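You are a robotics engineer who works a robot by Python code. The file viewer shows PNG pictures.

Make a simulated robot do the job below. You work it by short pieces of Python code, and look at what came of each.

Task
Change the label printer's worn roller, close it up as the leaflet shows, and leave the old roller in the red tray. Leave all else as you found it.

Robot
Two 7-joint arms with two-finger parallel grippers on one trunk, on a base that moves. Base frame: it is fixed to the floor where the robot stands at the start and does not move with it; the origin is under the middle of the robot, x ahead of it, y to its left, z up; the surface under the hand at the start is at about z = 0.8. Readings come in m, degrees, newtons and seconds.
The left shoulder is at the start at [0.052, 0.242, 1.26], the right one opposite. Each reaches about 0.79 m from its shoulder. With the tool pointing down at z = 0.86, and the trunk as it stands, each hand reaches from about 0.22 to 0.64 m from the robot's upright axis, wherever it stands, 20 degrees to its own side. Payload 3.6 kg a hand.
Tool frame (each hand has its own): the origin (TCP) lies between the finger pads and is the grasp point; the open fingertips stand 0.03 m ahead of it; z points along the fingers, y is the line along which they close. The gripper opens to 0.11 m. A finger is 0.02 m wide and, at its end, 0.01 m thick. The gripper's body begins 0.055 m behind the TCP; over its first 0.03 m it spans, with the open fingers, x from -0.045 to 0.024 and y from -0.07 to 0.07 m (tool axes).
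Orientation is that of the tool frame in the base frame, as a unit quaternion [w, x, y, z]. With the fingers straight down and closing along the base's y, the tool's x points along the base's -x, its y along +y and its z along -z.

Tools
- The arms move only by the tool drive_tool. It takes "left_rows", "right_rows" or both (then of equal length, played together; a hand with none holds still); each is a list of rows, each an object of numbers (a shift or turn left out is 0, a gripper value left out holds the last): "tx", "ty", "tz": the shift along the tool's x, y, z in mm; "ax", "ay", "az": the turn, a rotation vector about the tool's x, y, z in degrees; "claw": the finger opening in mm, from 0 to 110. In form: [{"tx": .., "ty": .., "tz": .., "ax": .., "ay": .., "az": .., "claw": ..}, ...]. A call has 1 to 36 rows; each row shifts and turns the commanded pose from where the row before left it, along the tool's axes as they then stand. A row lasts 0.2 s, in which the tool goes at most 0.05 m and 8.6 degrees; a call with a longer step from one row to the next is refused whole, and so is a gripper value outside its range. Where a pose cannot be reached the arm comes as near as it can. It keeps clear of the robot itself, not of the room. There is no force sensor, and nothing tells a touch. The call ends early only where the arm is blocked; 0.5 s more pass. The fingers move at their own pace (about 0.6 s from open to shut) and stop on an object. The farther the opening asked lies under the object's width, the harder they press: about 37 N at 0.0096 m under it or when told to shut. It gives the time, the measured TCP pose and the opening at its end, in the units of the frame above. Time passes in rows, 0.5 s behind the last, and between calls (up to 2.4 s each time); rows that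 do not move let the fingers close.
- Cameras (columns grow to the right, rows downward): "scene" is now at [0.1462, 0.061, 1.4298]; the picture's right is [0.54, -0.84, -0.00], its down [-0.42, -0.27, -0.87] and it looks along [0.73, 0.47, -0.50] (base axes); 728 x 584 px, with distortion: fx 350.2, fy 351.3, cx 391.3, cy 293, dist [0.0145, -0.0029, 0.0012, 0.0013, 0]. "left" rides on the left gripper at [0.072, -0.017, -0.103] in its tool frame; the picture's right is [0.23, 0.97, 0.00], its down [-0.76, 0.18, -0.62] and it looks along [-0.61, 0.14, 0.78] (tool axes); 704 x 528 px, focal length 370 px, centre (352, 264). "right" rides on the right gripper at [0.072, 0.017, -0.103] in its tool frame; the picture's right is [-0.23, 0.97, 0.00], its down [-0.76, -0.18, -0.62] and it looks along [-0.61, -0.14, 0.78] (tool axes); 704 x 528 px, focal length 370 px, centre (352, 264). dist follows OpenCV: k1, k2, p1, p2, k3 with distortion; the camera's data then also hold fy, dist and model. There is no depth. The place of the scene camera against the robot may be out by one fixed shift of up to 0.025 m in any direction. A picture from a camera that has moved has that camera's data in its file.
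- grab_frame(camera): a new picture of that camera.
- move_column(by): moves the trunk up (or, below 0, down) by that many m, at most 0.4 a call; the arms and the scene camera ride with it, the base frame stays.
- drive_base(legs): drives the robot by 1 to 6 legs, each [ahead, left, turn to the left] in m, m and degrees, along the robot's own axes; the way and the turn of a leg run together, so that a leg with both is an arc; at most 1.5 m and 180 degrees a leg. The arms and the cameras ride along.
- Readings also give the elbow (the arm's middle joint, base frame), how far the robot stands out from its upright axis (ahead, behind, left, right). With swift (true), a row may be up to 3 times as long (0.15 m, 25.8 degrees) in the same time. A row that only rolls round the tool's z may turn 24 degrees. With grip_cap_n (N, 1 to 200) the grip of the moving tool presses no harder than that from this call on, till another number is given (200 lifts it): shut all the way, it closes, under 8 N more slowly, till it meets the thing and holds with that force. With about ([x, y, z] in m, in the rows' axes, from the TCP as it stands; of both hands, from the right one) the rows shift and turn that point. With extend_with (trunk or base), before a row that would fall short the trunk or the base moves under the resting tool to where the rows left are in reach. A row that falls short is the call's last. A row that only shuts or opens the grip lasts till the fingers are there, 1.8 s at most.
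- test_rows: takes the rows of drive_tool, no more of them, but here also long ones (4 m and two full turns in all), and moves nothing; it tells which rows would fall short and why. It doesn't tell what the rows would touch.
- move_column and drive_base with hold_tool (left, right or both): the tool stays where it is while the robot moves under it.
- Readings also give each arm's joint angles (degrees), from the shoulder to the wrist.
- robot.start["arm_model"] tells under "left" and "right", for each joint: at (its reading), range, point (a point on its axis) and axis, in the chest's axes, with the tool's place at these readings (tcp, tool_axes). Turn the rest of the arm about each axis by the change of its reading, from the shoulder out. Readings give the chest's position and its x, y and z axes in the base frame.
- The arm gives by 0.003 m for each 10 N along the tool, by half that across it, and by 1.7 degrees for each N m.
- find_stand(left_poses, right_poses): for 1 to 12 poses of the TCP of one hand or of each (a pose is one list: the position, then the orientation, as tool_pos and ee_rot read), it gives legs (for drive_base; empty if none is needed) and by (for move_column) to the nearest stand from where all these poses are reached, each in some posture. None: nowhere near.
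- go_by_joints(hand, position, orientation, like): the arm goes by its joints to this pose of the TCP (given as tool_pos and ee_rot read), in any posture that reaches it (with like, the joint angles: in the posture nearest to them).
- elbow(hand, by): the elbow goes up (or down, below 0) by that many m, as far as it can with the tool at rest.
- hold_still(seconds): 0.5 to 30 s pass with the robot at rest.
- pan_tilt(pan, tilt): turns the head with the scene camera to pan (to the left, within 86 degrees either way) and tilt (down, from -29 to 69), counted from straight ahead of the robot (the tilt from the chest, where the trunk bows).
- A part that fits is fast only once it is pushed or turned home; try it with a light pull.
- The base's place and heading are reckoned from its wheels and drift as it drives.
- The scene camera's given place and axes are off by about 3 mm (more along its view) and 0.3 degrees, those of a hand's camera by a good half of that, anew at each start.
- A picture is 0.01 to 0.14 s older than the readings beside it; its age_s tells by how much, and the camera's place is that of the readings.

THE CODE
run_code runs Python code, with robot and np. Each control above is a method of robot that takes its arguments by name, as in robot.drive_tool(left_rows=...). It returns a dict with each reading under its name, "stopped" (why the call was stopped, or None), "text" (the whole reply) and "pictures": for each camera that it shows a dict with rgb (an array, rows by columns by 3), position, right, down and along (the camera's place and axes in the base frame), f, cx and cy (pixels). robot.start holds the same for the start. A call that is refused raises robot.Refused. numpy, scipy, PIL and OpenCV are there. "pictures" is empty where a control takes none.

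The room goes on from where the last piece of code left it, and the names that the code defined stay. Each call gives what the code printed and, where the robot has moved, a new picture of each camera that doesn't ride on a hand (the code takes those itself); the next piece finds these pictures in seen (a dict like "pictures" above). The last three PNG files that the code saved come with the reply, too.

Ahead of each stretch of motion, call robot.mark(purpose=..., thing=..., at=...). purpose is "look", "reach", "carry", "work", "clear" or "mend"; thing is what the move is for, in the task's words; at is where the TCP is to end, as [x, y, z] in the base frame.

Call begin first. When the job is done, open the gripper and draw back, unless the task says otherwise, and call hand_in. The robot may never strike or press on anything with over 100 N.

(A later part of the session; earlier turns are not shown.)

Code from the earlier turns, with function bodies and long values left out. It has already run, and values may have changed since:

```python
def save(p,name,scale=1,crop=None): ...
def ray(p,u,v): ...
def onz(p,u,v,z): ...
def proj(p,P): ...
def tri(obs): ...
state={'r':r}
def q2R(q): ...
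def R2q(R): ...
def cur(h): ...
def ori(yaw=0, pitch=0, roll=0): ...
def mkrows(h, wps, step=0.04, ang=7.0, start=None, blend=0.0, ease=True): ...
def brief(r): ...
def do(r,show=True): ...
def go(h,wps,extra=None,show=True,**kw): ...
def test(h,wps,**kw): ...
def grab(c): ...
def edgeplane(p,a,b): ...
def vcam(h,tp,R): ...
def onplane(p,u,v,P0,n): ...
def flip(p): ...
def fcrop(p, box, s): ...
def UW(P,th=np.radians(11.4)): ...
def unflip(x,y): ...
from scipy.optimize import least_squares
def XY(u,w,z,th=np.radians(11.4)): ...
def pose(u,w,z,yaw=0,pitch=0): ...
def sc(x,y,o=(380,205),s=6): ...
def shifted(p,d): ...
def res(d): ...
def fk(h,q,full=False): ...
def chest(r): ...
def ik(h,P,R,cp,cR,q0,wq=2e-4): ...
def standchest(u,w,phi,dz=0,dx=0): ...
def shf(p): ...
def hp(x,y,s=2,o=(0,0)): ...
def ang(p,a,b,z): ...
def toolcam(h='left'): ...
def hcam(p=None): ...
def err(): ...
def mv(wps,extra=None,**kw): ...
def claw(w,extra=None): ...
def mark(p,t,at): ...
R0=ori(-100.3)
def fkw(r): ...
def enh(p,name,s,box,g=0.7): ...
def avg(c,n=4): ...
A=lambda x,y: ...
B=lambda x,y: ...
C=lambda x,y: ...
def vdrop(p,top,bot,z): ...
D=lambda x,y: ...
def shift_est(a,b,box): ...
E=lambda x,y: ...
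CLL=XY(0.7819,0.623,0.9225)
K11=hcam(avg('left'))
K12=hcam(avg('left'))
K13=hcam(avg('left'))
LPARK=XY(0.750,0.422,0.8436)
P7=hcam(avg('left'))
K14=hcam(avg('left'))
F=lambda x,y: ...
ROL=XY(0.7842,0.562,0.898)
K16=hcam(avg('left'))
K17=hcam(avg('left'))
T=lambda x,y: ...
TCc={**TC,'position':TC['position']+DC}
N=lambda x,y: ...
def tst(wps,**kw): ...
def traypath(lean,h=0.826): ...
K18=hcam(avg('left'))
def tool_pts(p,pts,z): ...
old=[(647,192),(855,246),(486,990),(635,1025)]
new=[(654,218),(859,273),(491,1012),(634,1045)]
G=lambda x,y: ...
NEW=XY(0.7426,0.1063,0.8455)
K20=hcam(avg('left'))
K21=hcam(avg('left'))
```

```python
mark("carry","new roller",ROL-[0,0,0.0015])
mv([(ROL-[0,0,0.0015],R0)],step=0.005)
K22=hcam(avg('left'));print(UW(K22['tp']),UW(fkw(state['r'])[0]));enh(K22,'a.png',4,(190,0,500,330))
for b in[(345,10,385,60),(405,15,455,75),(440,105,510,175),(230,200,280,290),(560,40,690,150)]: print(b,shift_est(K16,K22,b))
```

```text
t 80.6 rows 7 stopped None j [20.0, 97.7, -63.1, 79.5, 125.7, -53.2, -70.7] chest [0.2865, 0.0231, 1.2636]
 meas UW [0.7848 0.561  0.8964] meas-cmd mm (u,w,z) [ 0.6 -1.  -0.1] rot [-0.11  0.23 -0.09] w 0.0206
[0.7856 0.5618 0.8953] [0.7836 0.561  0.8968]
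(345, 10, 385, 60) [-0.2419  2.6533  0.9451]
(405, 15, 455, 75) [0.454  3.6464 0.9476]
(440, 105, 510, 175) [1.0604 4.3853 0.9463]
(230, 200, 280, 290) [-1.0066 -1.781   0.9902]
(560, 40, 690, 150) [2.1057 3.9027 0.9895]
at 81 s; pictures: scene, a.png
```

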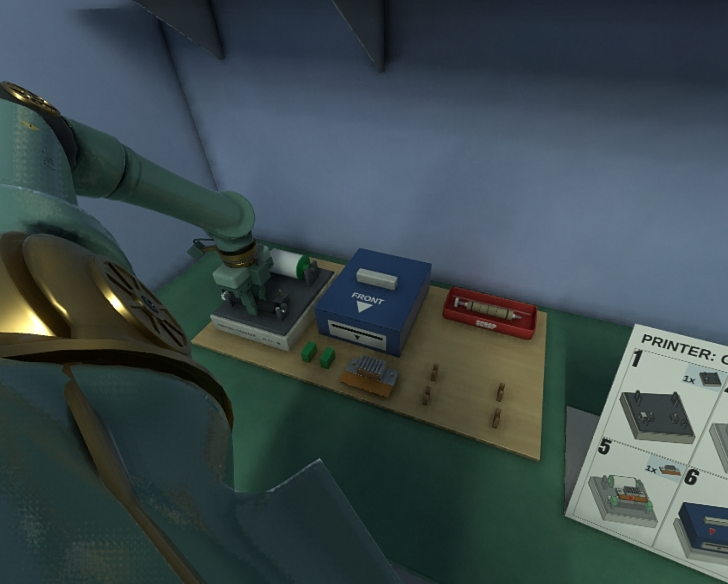

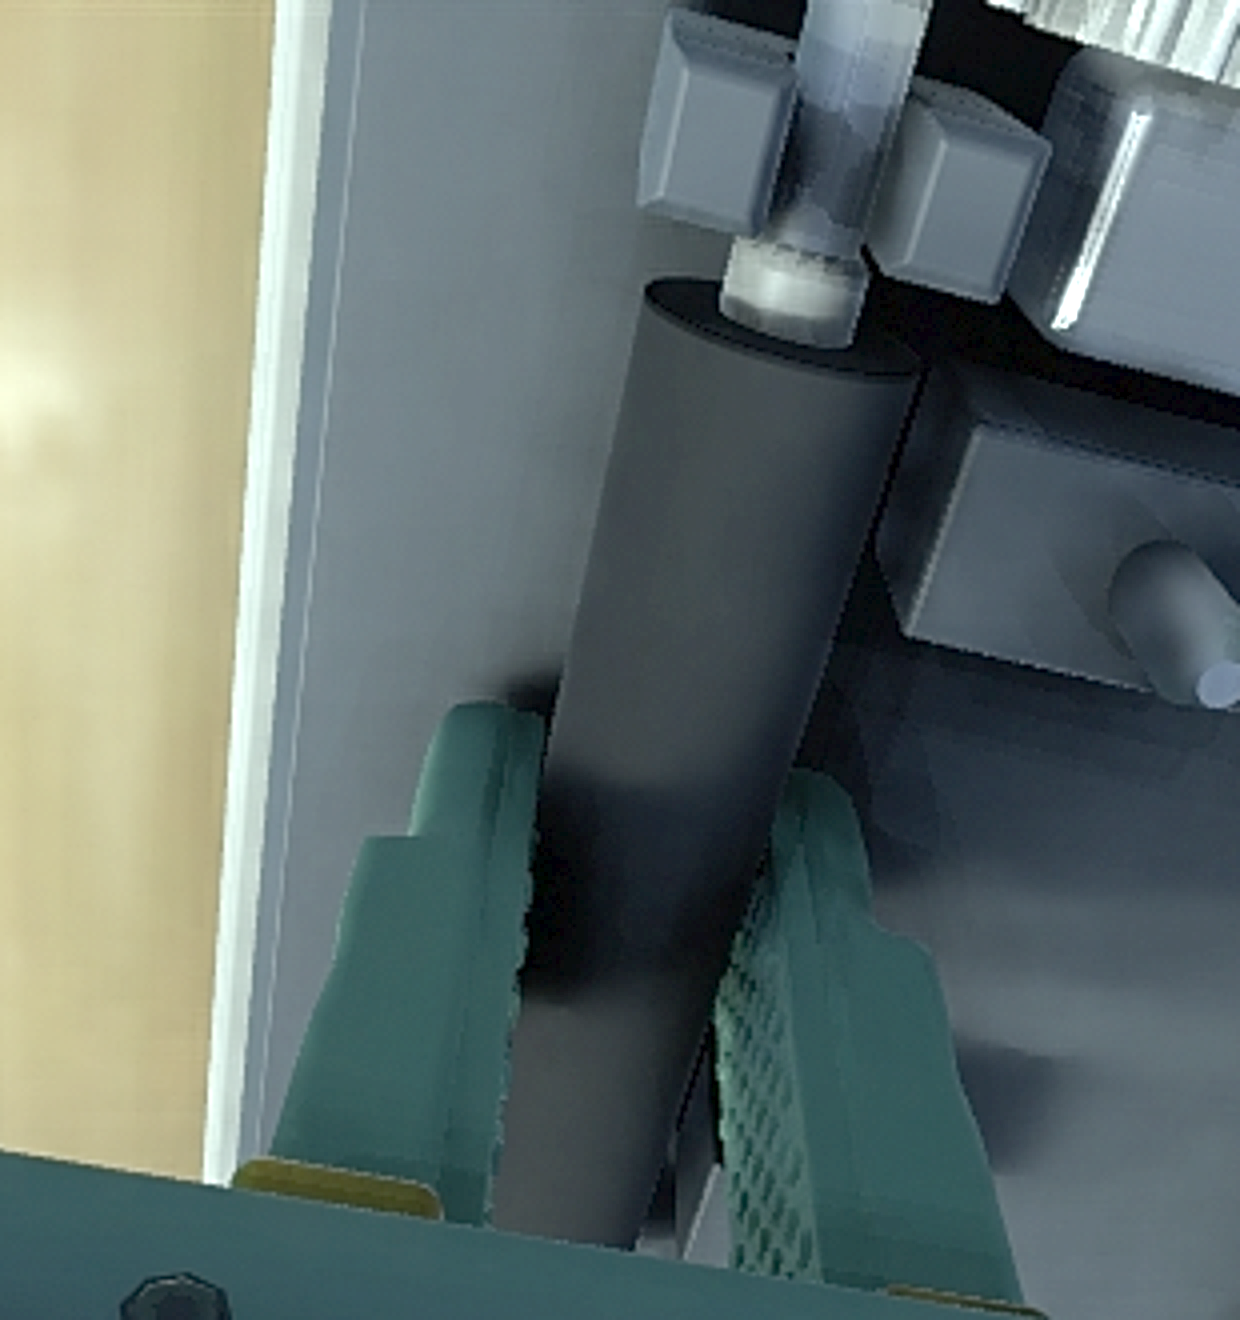

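```python
mark("work","new roller",ROL-[0,0,0.005])
mv([(ROL-[0,0,0.005],R0)],step=0.002)
K23=hcam(avg('left'));print(UW(K23['tp']),UW(fkw(state['r'])[0]));enh(K23,'a.png',4,(190,0,500,330))
for b in[(345,10,385,60),(405,15,455,75),(440,105,510,175),(560,40,690,150),(350,55,425,100)]: print(b,shift_est(K22,K23,b))
X=onz(K22,*sc(1217,685,(190,0),4),0.898);print('3.5mm would be',proj(K22,X+[0,0,0.0035])-proj(K22,X))
```

```text
t 81.1 rows 2 stopped None j [20.0, 97.5, -63.1, 79.3, 125.6, -53.1, -70.8] chest [0.285, 0.0231, 1.2636]
 meas UW [0.7844 0.5606 0.8959] meas-cmd mm (u,w,z) [ 0.2 -1.4  2.9] rot [-0.02  0.16 -0.09] w 0.0206
[0.7853 0.5615 0.8947] [0.7829 0.561  0.8964]
(345, 10, 385, 60) [ 1.1246 -0.0081  0.9772]
(405, 15, 455, 75) [ 0.9177 -0.116   0.9566]
(440, 105, 510, 175) [1.2443 0.0273 0.9806]
(560, 40, 690, 150) [1.4336 0.0188 0.9891]
(350, 55, 425, 100) [ 0.1092 -0.0295  0.9919]
3.5mm would be [[3.6213 5.2278]]
at 81 s; pictures: scene, a.png
```

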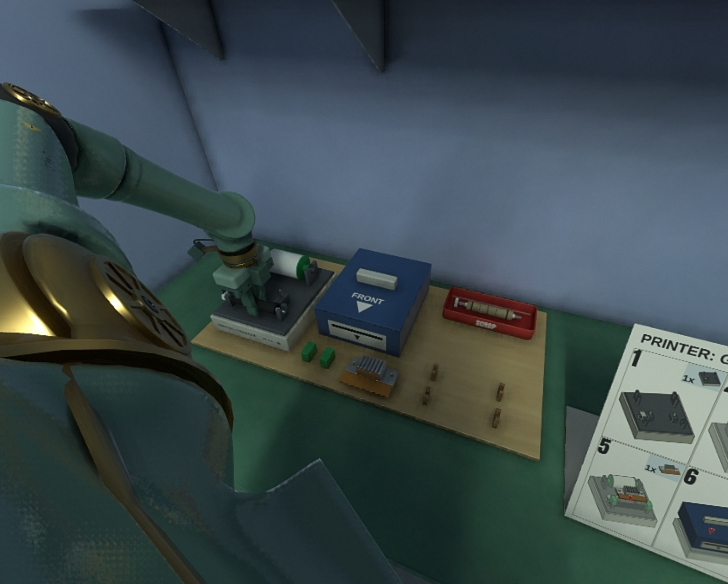

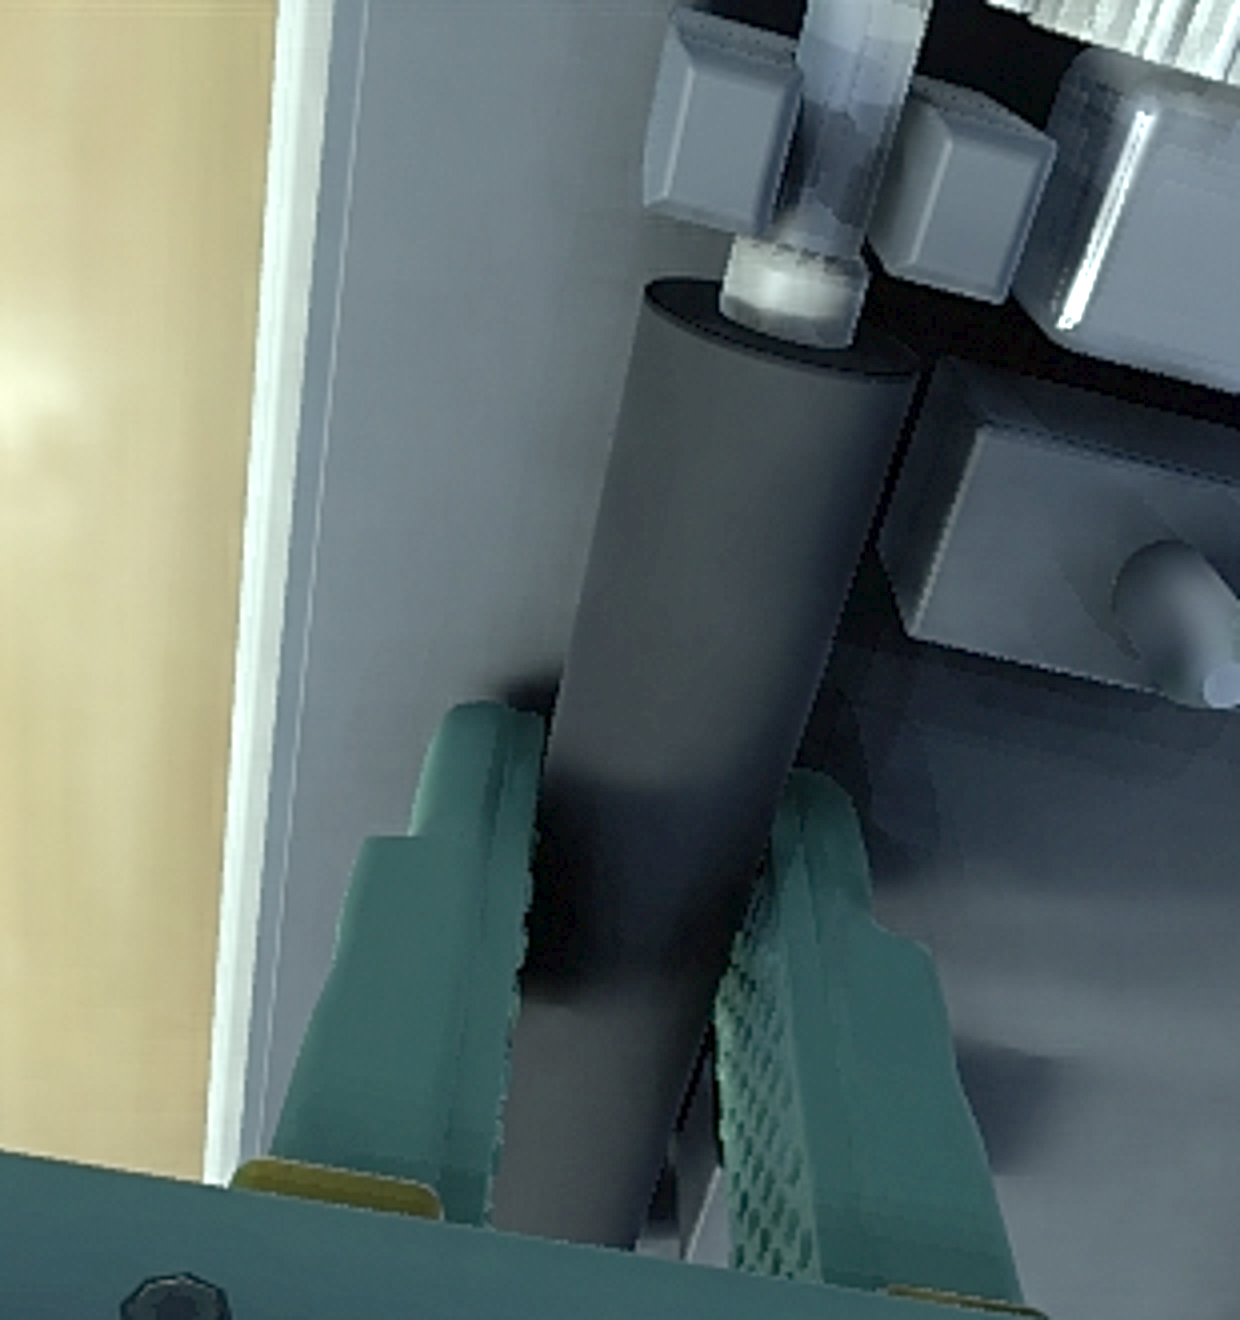

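```python
mark("clear","new roller",ROL+[0,0,0.045])
claw(36)
mv([(ROL+[0,0,0.02],R0,40),(ROL+[0,0,0.045],R0,45)],step=0.03)
K24=hcam(avg('left'));enh(K24,'a.png',4,(190,0,500,330))
for b in[(345,5,382,38),(440,75,480,130),(295,265,350,290)]: print(b,shift_est(K14,K24,b))
```

```text
t 81.8 stopped None
 meas UW [0.7839 0.5603 0.8931] meas-cmd mm (u,w,z) [-0.3 -1.7  0.1] rot [-0.02  0.16 -0.09] w 0.0358
t 82.7 rows 2 stopped None j [21.2, 104.4, -61.9, 84.6, 128.9, -56.7, -69.3] chest [0.2862, 0.0236, 1.2644]
 meas UW [0.7825 0.5594 0.9446] meas-cmd mm (u,w,z) [-1.7 -2.6  1.6] rot [-0.02  0.16 -0.09] w 0.0445
(345, 5, 382, 38) [ 1.2939 -1.6756  0.9224]
(440, 75, 480, 130) [ 0.4385 -0.8729  0.9345]
(295, 265, 350, 290) [ 0.0226 -0.4598  0.9553]
at 83 s; pictures: scene, a.png
```

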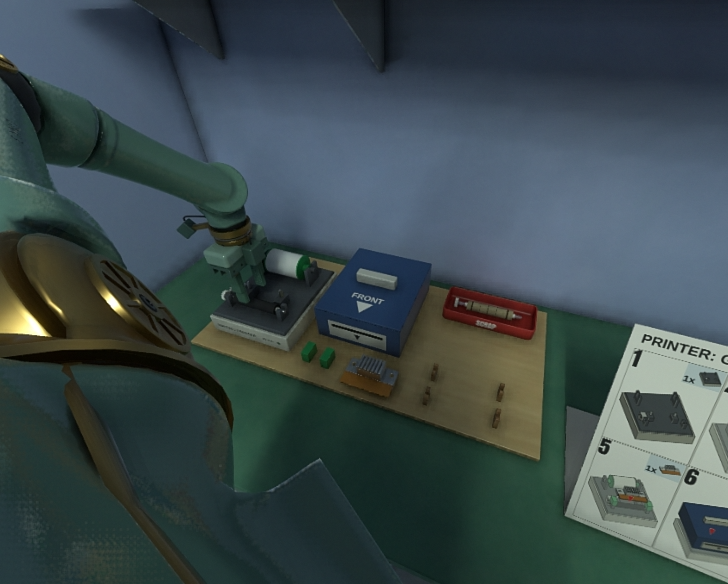

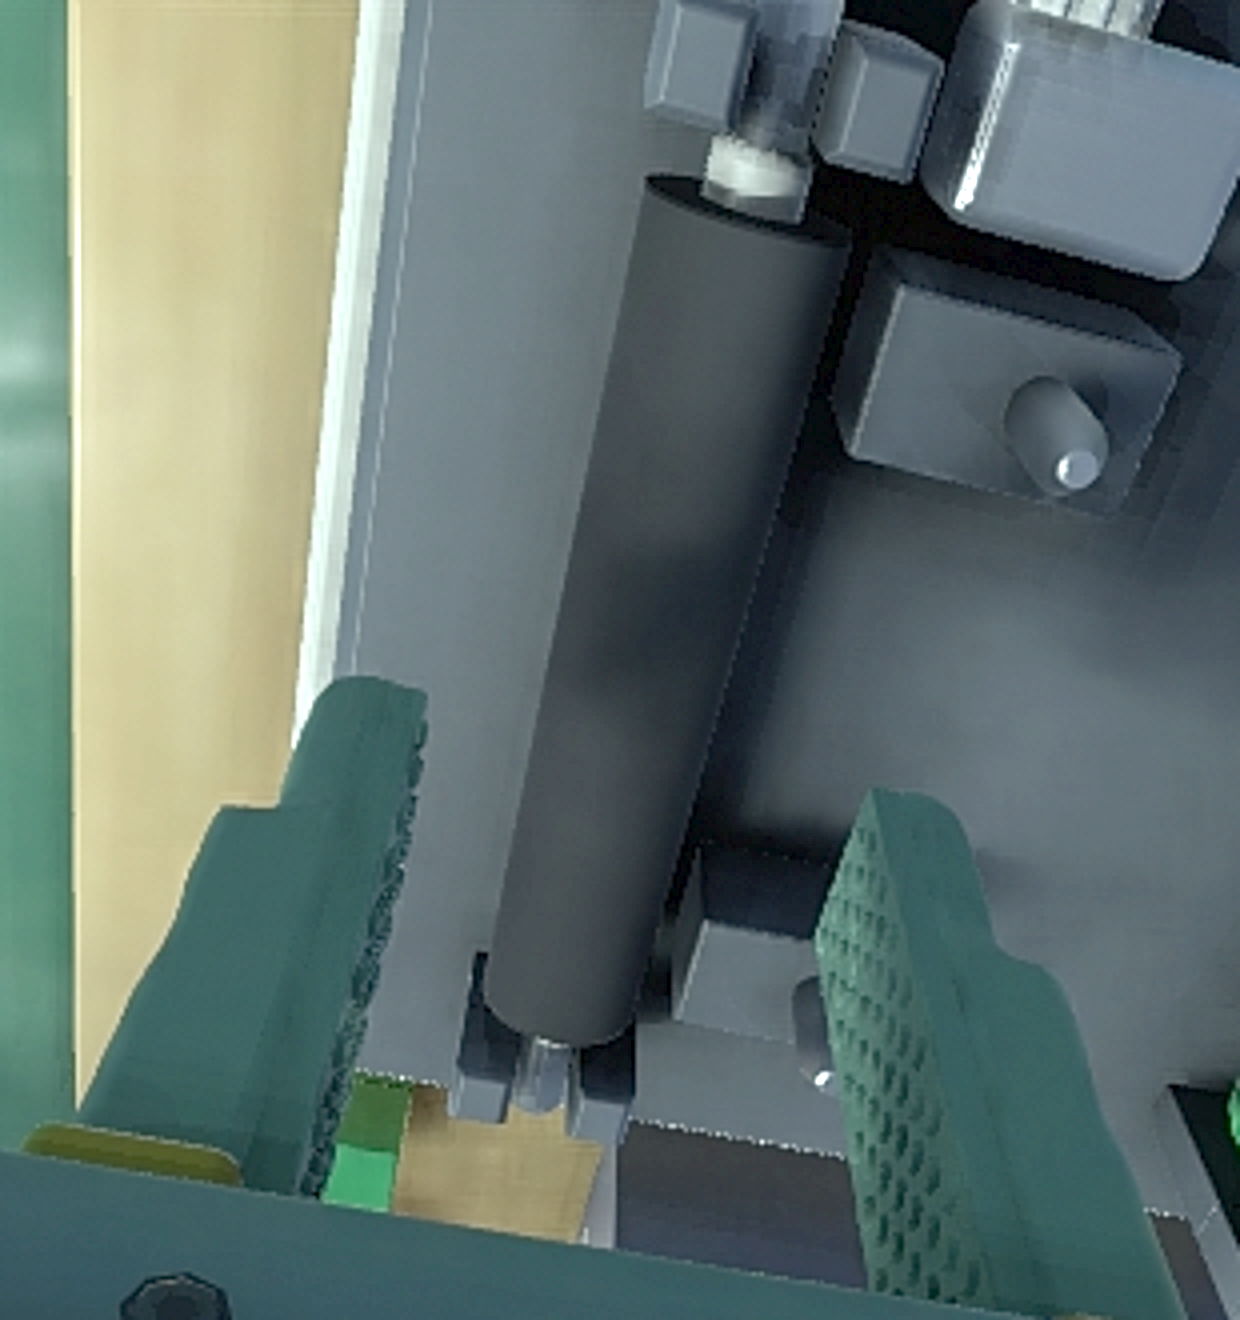

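```python
LP=LPARK+XY(0.0005,-0.0008,0.0006)
mark("reach","left clip",LP)
mv([(XY(0.775,0.53,0.957),R0,45),(XY(0.755,0.44,0.95),R0,45),(LP+[0,0,0.055],R0,45),(LP+[0,0,0.012],R0,45),(LP,R0,45)],blend=0.4,step=0.035)
P8=hcam(avg('left'));enh(P8,'a.png',5,(260,140,440,300))
print(shift_est(P7,P8,(305,165,405,255)))
```

```text
t 84.7 rows 8 stopped None j [10.9, 88.7, -49.8, 99.8, 93.9, -55.3, -30.7] chest [0.2863, 0.0235, 1.2644]
 meas UW [0.7502 0.4188 0.845 ] meas-cmd mm (u,w,z) [-0.3 -2.4  0.8] rot [-0.11  0.23 -0.09] w 0.0445
[-0.3203 -4.748   0.8409]
at 85 s; pictures: scene, a.png
```

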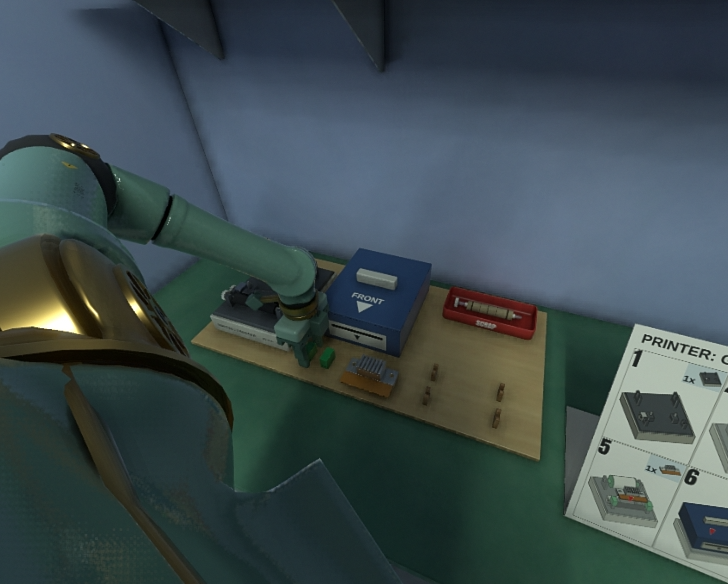

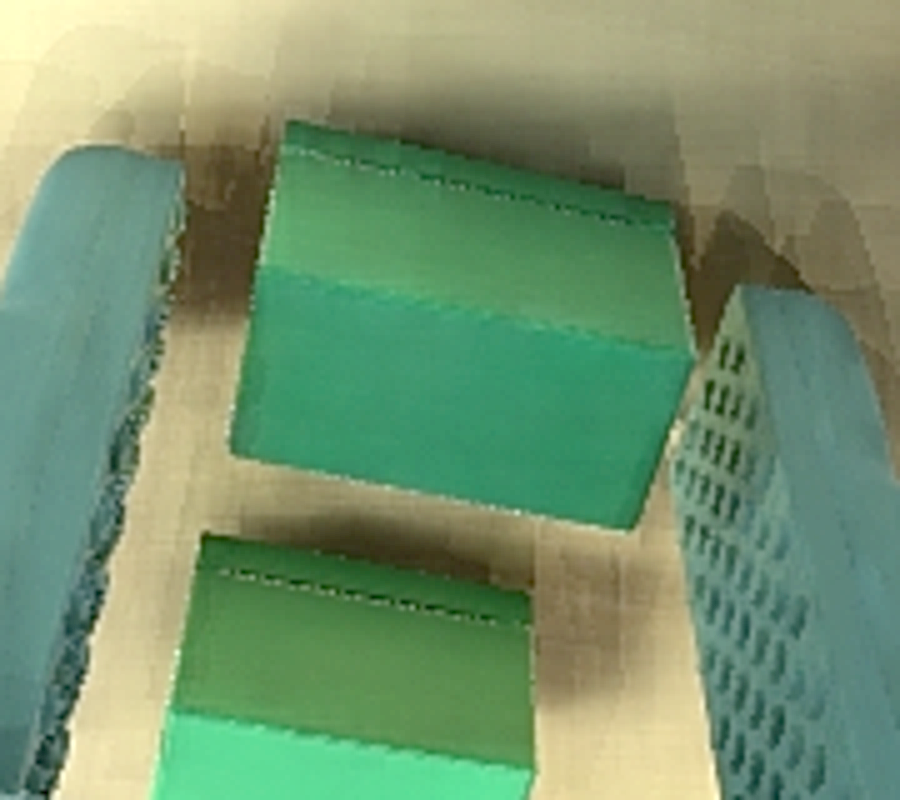

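```python
claw(0)
assert 0.030<state['r']['left_width']<0.034
mark("carry","left clip",CLL)
mv([(LP+[0,0,0.06],R0),(XY(0.757,0.44,0.955),R0),(XY(0.778,0.59,0.965),R0),(CLL+[0,0,0.04],R0),(CLL+[0,0,0.022],R0)],blend=0.4,step=0.035)
K25=hcam(avg('left'));print(UW(K25['tp']),UW(fkw(state['r'])[0]));enh(K25,'a.png',5,(250,70,480,290))
for b in[(270,62,310,100),(385,125,450,165),(530,190,620,260)]: print(b,shift_est(K13,K25,b))
print('clip',shift_est(K13,K25,(316,172,390,244)))
```

```text
t 85.2 stopped None
 meas UW [0.7501 0.4187 0.8455] meas-cmd mm (u,w,z) [-0.4 -2.5  1.3] rot [-0.11  0.23 -0.09] w 0.0315
t 87.8 rows 11 stopped None j [24.8, 102.6, -68.6, 71.9, 139.0, -59.7, -83.8] chest [0.2862, 0.0234, 1.2644]
 meas UW [0.7819 0.6217 0.9461] meas-cmd mm (u,w,z) [ 0.  -1.3  1.6] rot [-0.11  0.23 -0.16] w 0.0315
[0.7827 0.6235 0.9441] [0.781  0.6223 0.9461]
(270, 62, 310, 100) [1.8631 1.1041 0.9871]
(385, 125, 450, 165) [1.5792 1.1819 0.9399]
(530, 190, 620, 260) [1.8496 1.7248 0.9782]
clip [ 2.8179 -2.7241  0.6736]
at 88 s; pictures: scene, a.png
```

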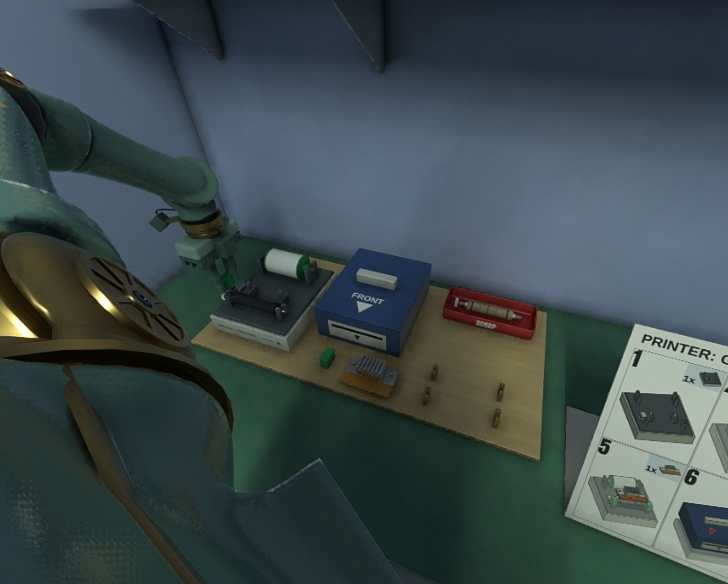

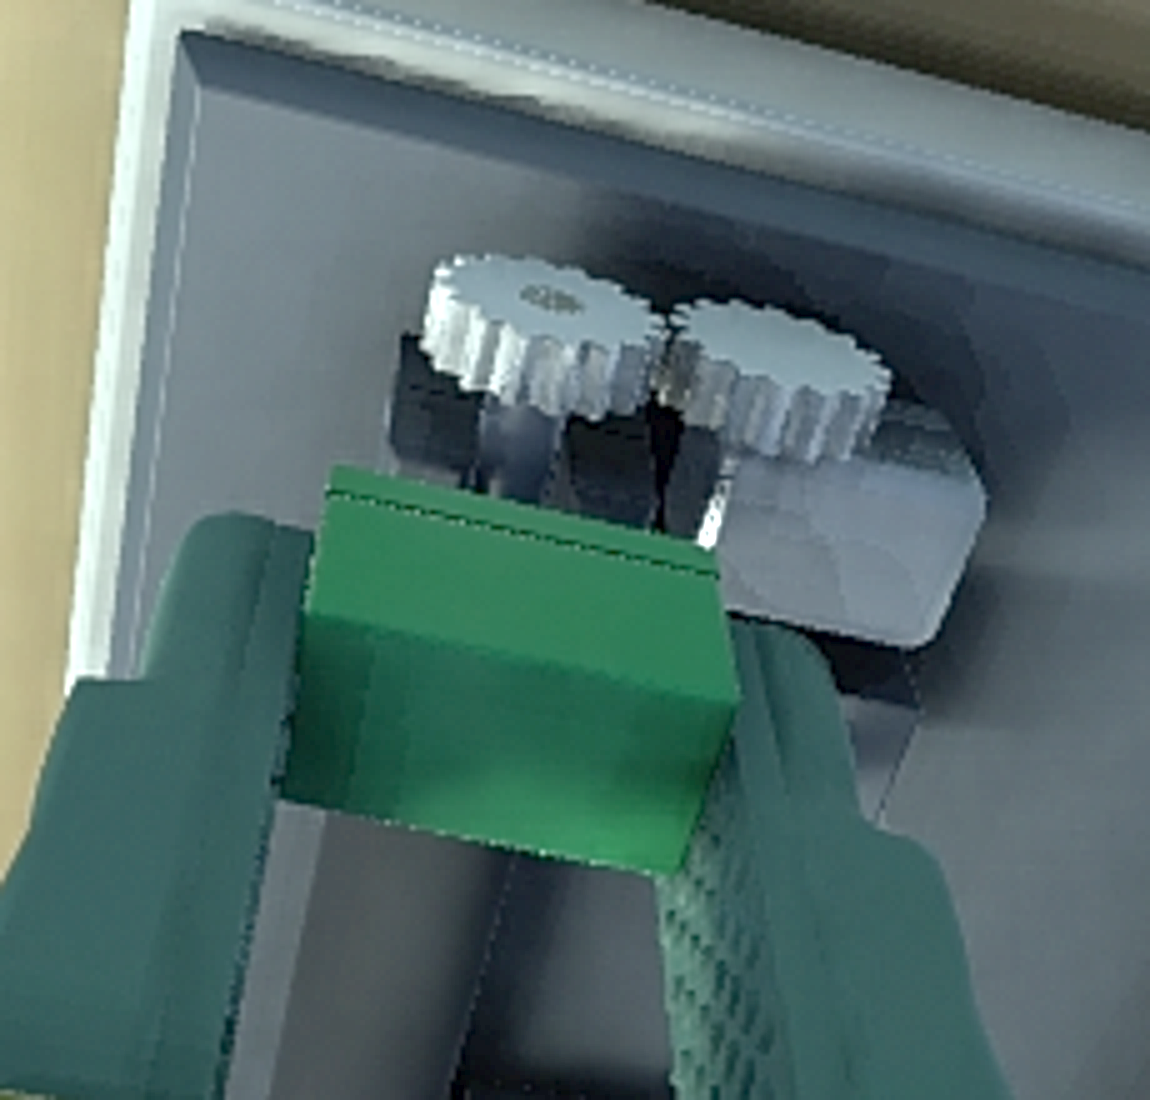

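```python
def tshift(uv,d,z): return onz(TCc,uv[0]+d[0],uv[1]+d[1],z)-onz(TCc,uv[0],uv[1],z)
ds=tshift((415,145),(1.6,1.2),0.064);dc=np.mean([tshift((316,166),(0.2,-3.4),0.039),tshift((396,213),(1,-3.6),0.014),tshift((383,247),(1.4,-2.4),0.014)],0)
cor=R0.apply(ds-dc);print(ds,dc,UW(cor))
CL2=CLL+cor*[1,1,0]
mark("work","left clip",CL2)
mv([(CL2+[0,0,0.017],R0),(CL2+[0,0,0.0],R0)],step=0.004)
K26=hcam(avg('left'));print(UW(K26['tp']),UW(fkw(state['r'])[0]));enh(K26,'a.png',5,(250,70,480,290));enh(K12,'b.png',5,(250,70,480,290))
for b in[(262,62,310,110),(385,135,455,175),(535,200,640,280)]: print(b,shift_est(K12,K26,b))
```

```text
[-0.0004  0.0009  0.    ] [ 0.0014 -0.      0.    ] [ 0.001  -0.0018  0.    ]
t 89.3 rows 7 stopped None j [24.4, 99.8, -69.2, 70.1, 137.8, -57.9, -84.3] chest [0.2862, 0.0236, 1.2645]
 meas UW [0.7815 0.6206 0.925 ] meas-cmd mm (u,w,z) [-1.3 -0.6  2.5] rot [-0.11  0.23 -0.09] w 0.0315
[0.7846 0.6216 0.9218] [0.7817 0.6206 0.9254]
(262, 62, 310, 110) [ 1.5826 -4.7824  0.9738]
(385, 135, 455, 175) [ 2.2795 -4.2411  0.9612]
(535, 200, 640, 280) [ 3.2197 -3.1011  0.9729]
at 89 s; pictures: scene, a.png, b.png
```

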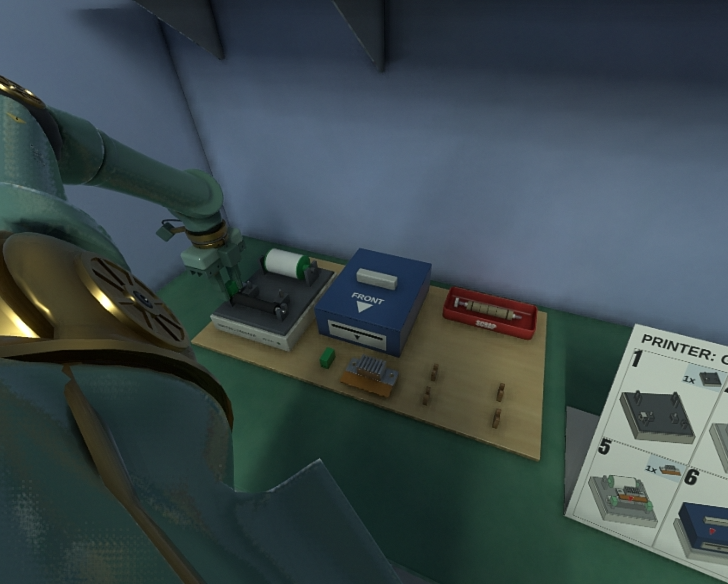

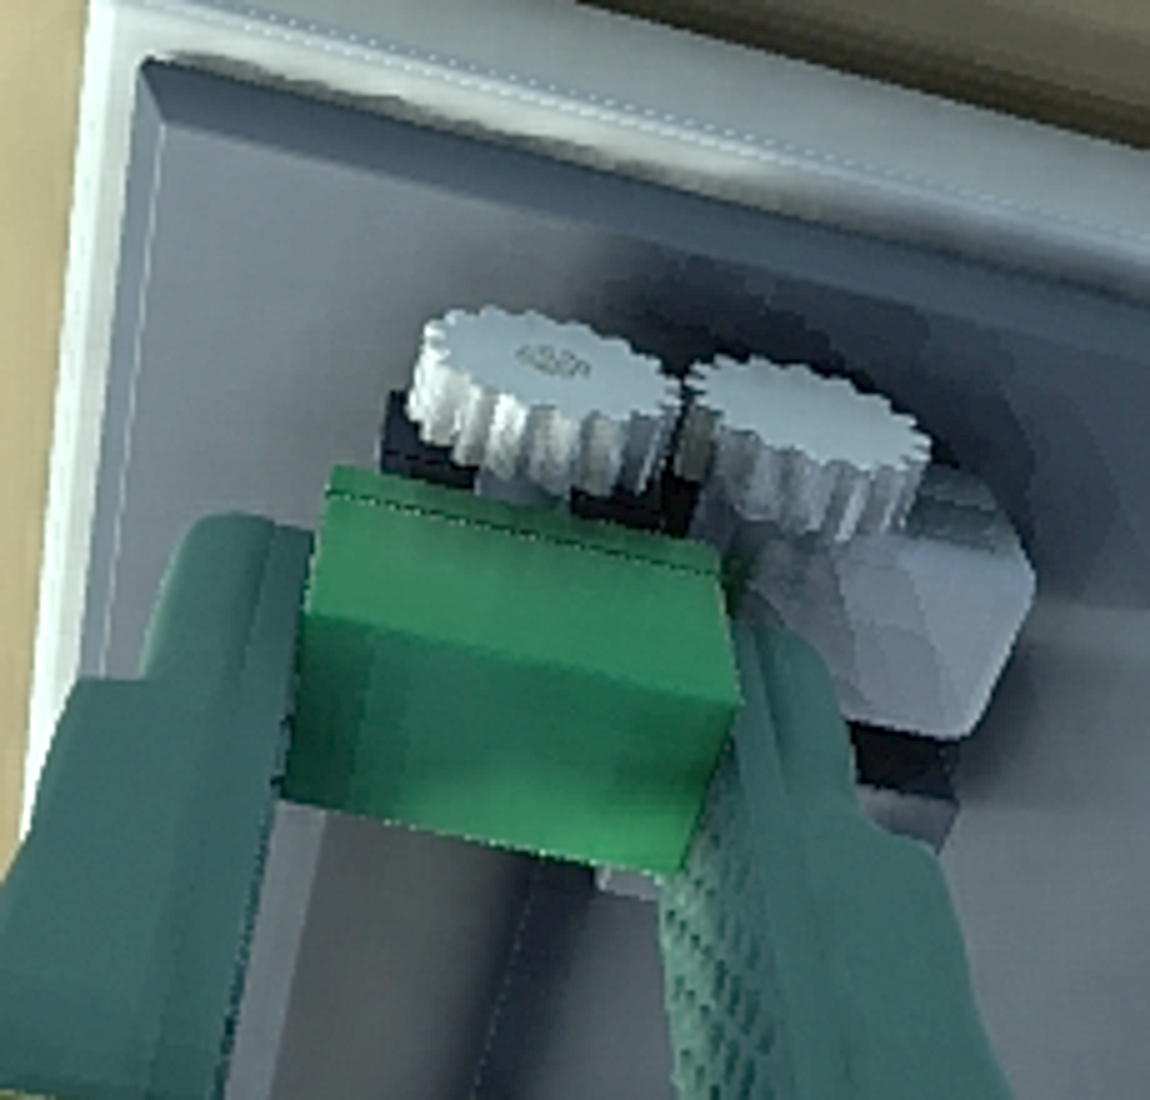

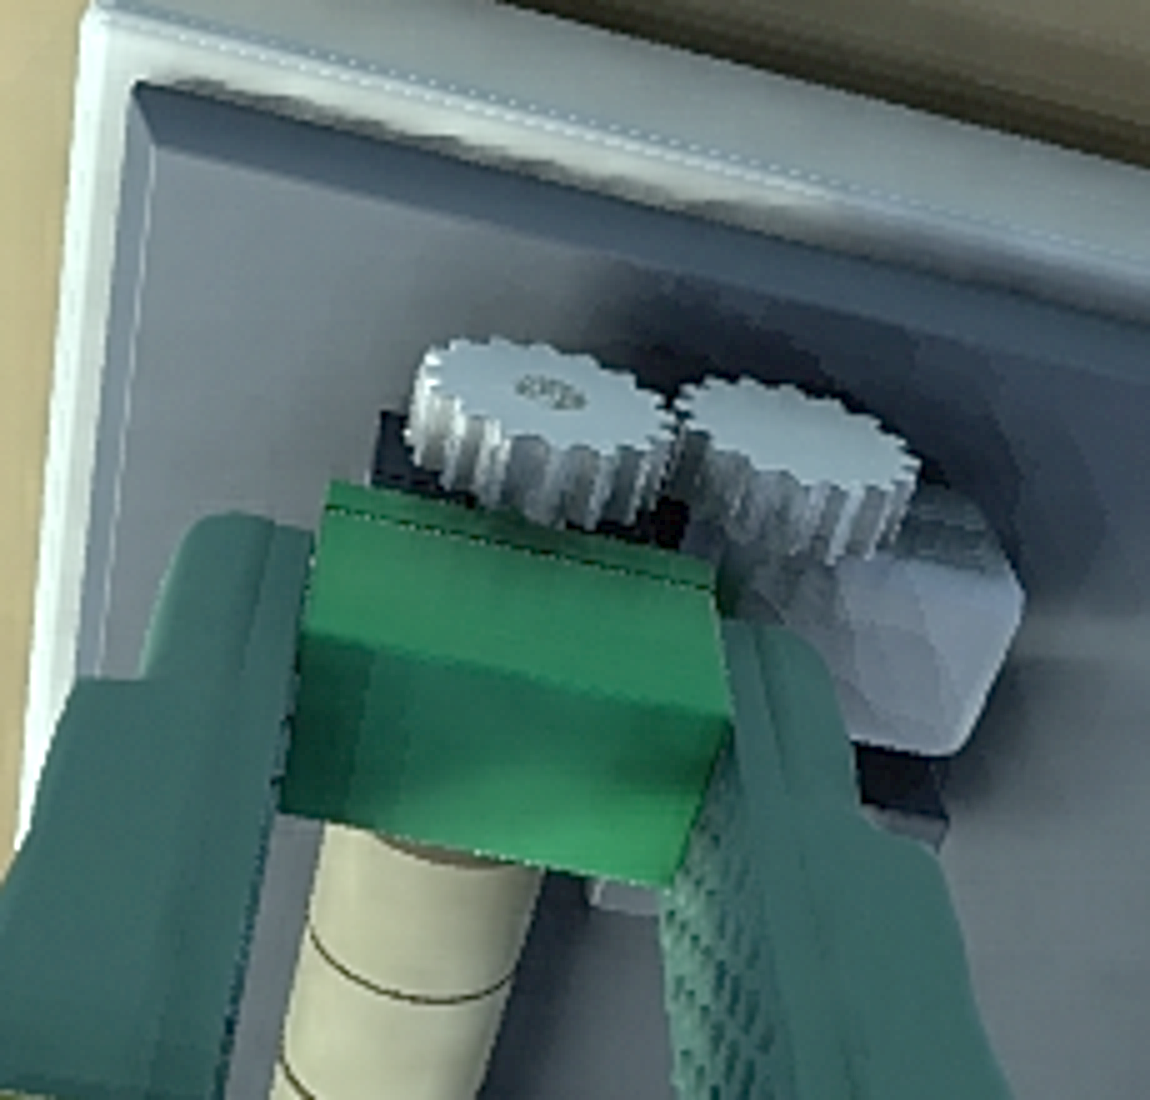

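```python
def campose(a,b,boxes,zs):
    # translation of the hand from picture a to b, in (u,w,z) mm, from static patches at heights zs
    obs=[]
    for bx,z in zip(boxes,zs):
        s=shift_est(a,b,bx);c=np.array([(bx[0]+bx[2])/2,(bx[1]+bx[3])/2]);obs.append((onz(a,*c,z),c+s[:2],s[2]))
    f=least_squares(lambda t:np.ravel([proj(a,X-t/1000)[0]-uv for X,uv,_ in obs]),np.zeros(3))
    return np.round(UW(f.x),2),np.round(np.abs(f.fun).max(),2),np.round(min(o[2] for o in obs),2)
BL_=[(262,62,310,110),(385,135,455,175),(535,200,600,260),(600,225,680,290),(660,150,700,200)];ZL=[0.852,0.88,0.875,0.90,0.852]
print(campose(K12,K26,BL_,ZL))
mark("work","left clip",CL2-[0,0,0.007])
mv([(CL2-[0,0,0.007],R0)],step=0.002)
K27=hcam(avg('left'));print(UW(fkw(state['r'])[0]));enh(K27,'a.png',5,(250,70,480,290))
print('vs old seat',campose(K12,K27,BL_,ZL),'vs before',campose(K26,K27,BL_,ZL),'clip',shift_est(K26,K27,(316,168,390,240)))
```

```text
(array([-0.35, -1.82,  0.08]), np.float64(0.53), np.float64(0.96))
t 90.5 rows 5 stopped None j [24.4, 99.3, -69.2, 69.4, 137.9, -57.8, -84.6] chest [0.2853, 0.0218, 1.2643]
 meas UW [0.7834 0.6204 0.9235] meas-cmd mm (u,w,z) [ 0.6 -0.8  8. ] rot [ 0.07  0.09 -0.09] w 0.0315
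[0.7829 0.6198 0.9241]
vs old seat (array([ 0.09, -1.32, -0.44]), np.float64(0.43), np.float64(0.97)) vs before (array([ 0.35,  0.53, -0.39]), np.float64(0.49), np.float64(0.95)) clip [-0.0712  0.0427  0.9665]
at 91 s; pictures: scene, a.png
```

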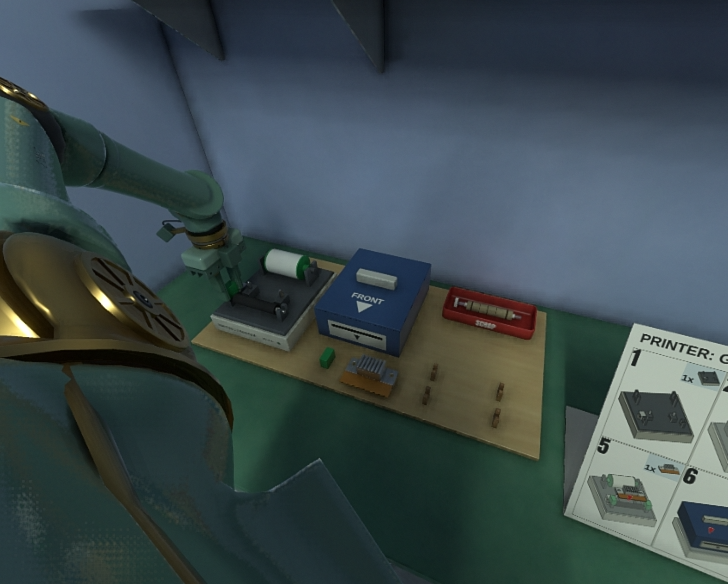

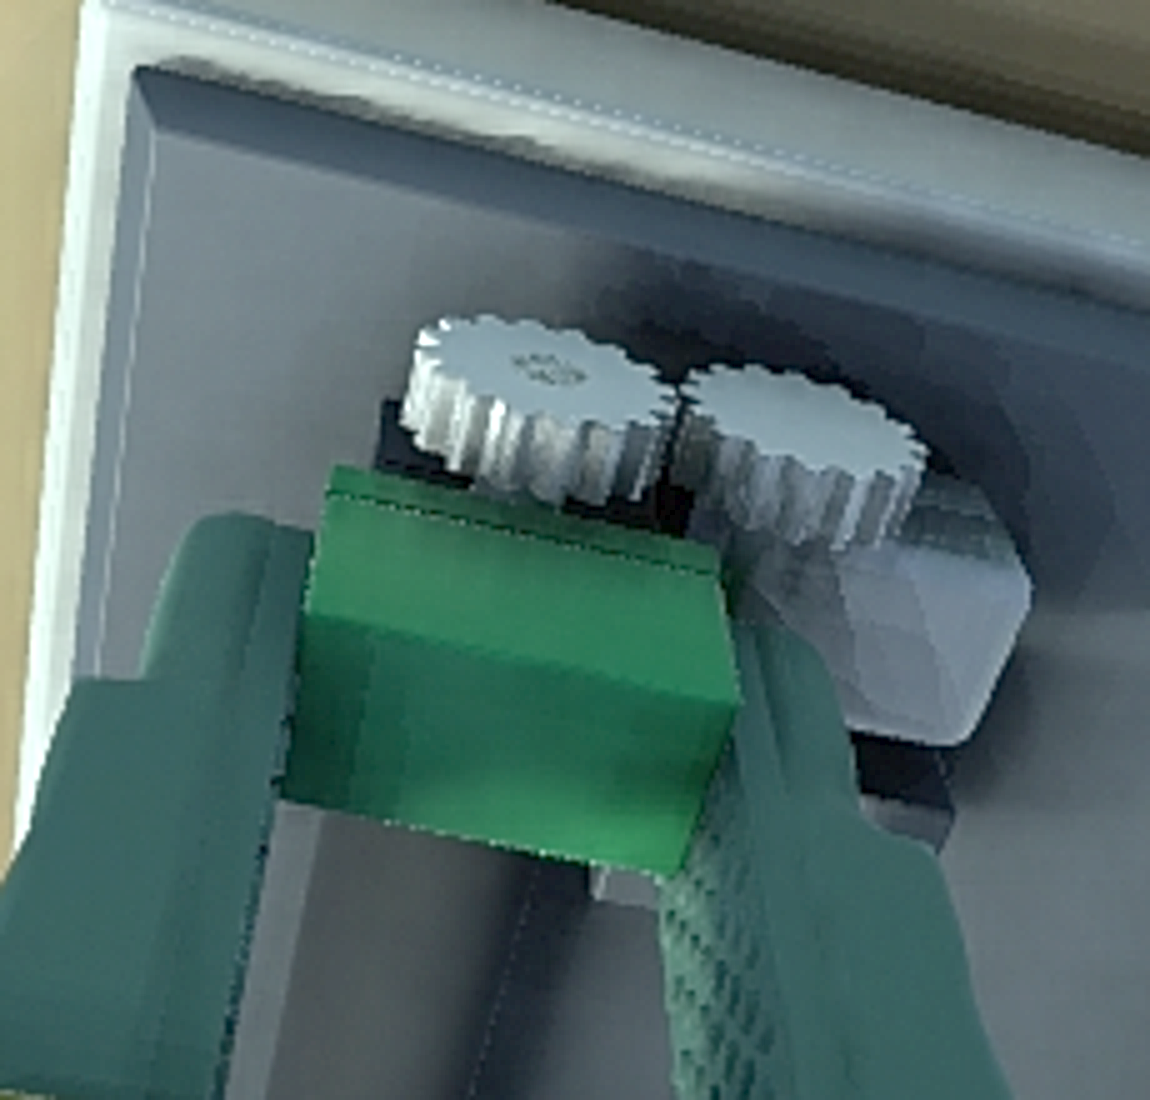

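```python
mark("work","left clip",CL2+[0,0,0.0016])
mv([(CL2+[0,0,0.0016],R0)],step=0.003)
K28=hcam(avg('left'));print(UW(fkw(state['r'])[0]))
print('vs old seat',campose(K12,K28,BL_,ZL),'vs pressed',campose(K27,K28,BL_,ZL),'vs first',campose(K26,K28,BL_,ZL),'clip',shift_est(K27,K28,(316,168,390,240)))
```

```text
t 91.4 rows 4 stopped None j [24.4, 99.8, -69.3, 70.2, 137.7, -57.5, -84.3] chest [0.2875, 0.0226, 1.2634]
 meas UW [0.7835 0.6204 0.9236] meas-cmd mm (u,w,z) [ 0.7 -0.8 -0.5] rot [-0.11  0.23 -0.09] w 0.0315
[0.7833 0.6197 0.9236]
vs old seat (array([ 0.08, -1.42, -0.57]), np.float64(0.36), np.float64(0.97)) vs pressed (array([-0.  , -0.11, -0.18]), np.float64(0.37), np.float64(0.99)) vs first (array([ 0.32,  0.43, -0.75]), np.float64(0.43), np.float64(0.94)) clip [-0.0049 -0.0151  0.9947]
at 91 s; pictures: scene
```

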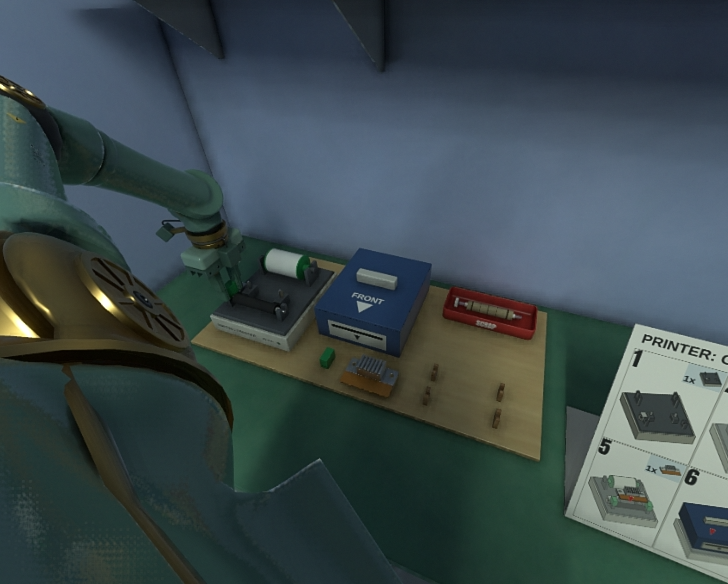

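```python
mark("clear","left clip",CL2+[0,0,0.04])
claw(44)
K29=hcam(avg('left'));print(UW(fkw(state['r'])[0]))
print('spring-back',campose(K28,K29,BL_,ZL));enh(K29,'a.png',5,(250,70,480,290));enh(K11,'b.png',5,(250,70,480,290))
```

```text
t 92.1 stopped None
 meas UW [0.7821 0.6193 0.9243] meas-cmd mm (u,w,z) [-0.7 -1.9  0.2] rot [-0.11  0.23 -0.09] w 0.0436
[0.7827 0.6197 0.9244]
spring-back (array([-0.57, -0.48,  0.79]), np.float64(0.27), np.float64(0.95))
at 92 s; pictures: scene, a.png, b.png
```

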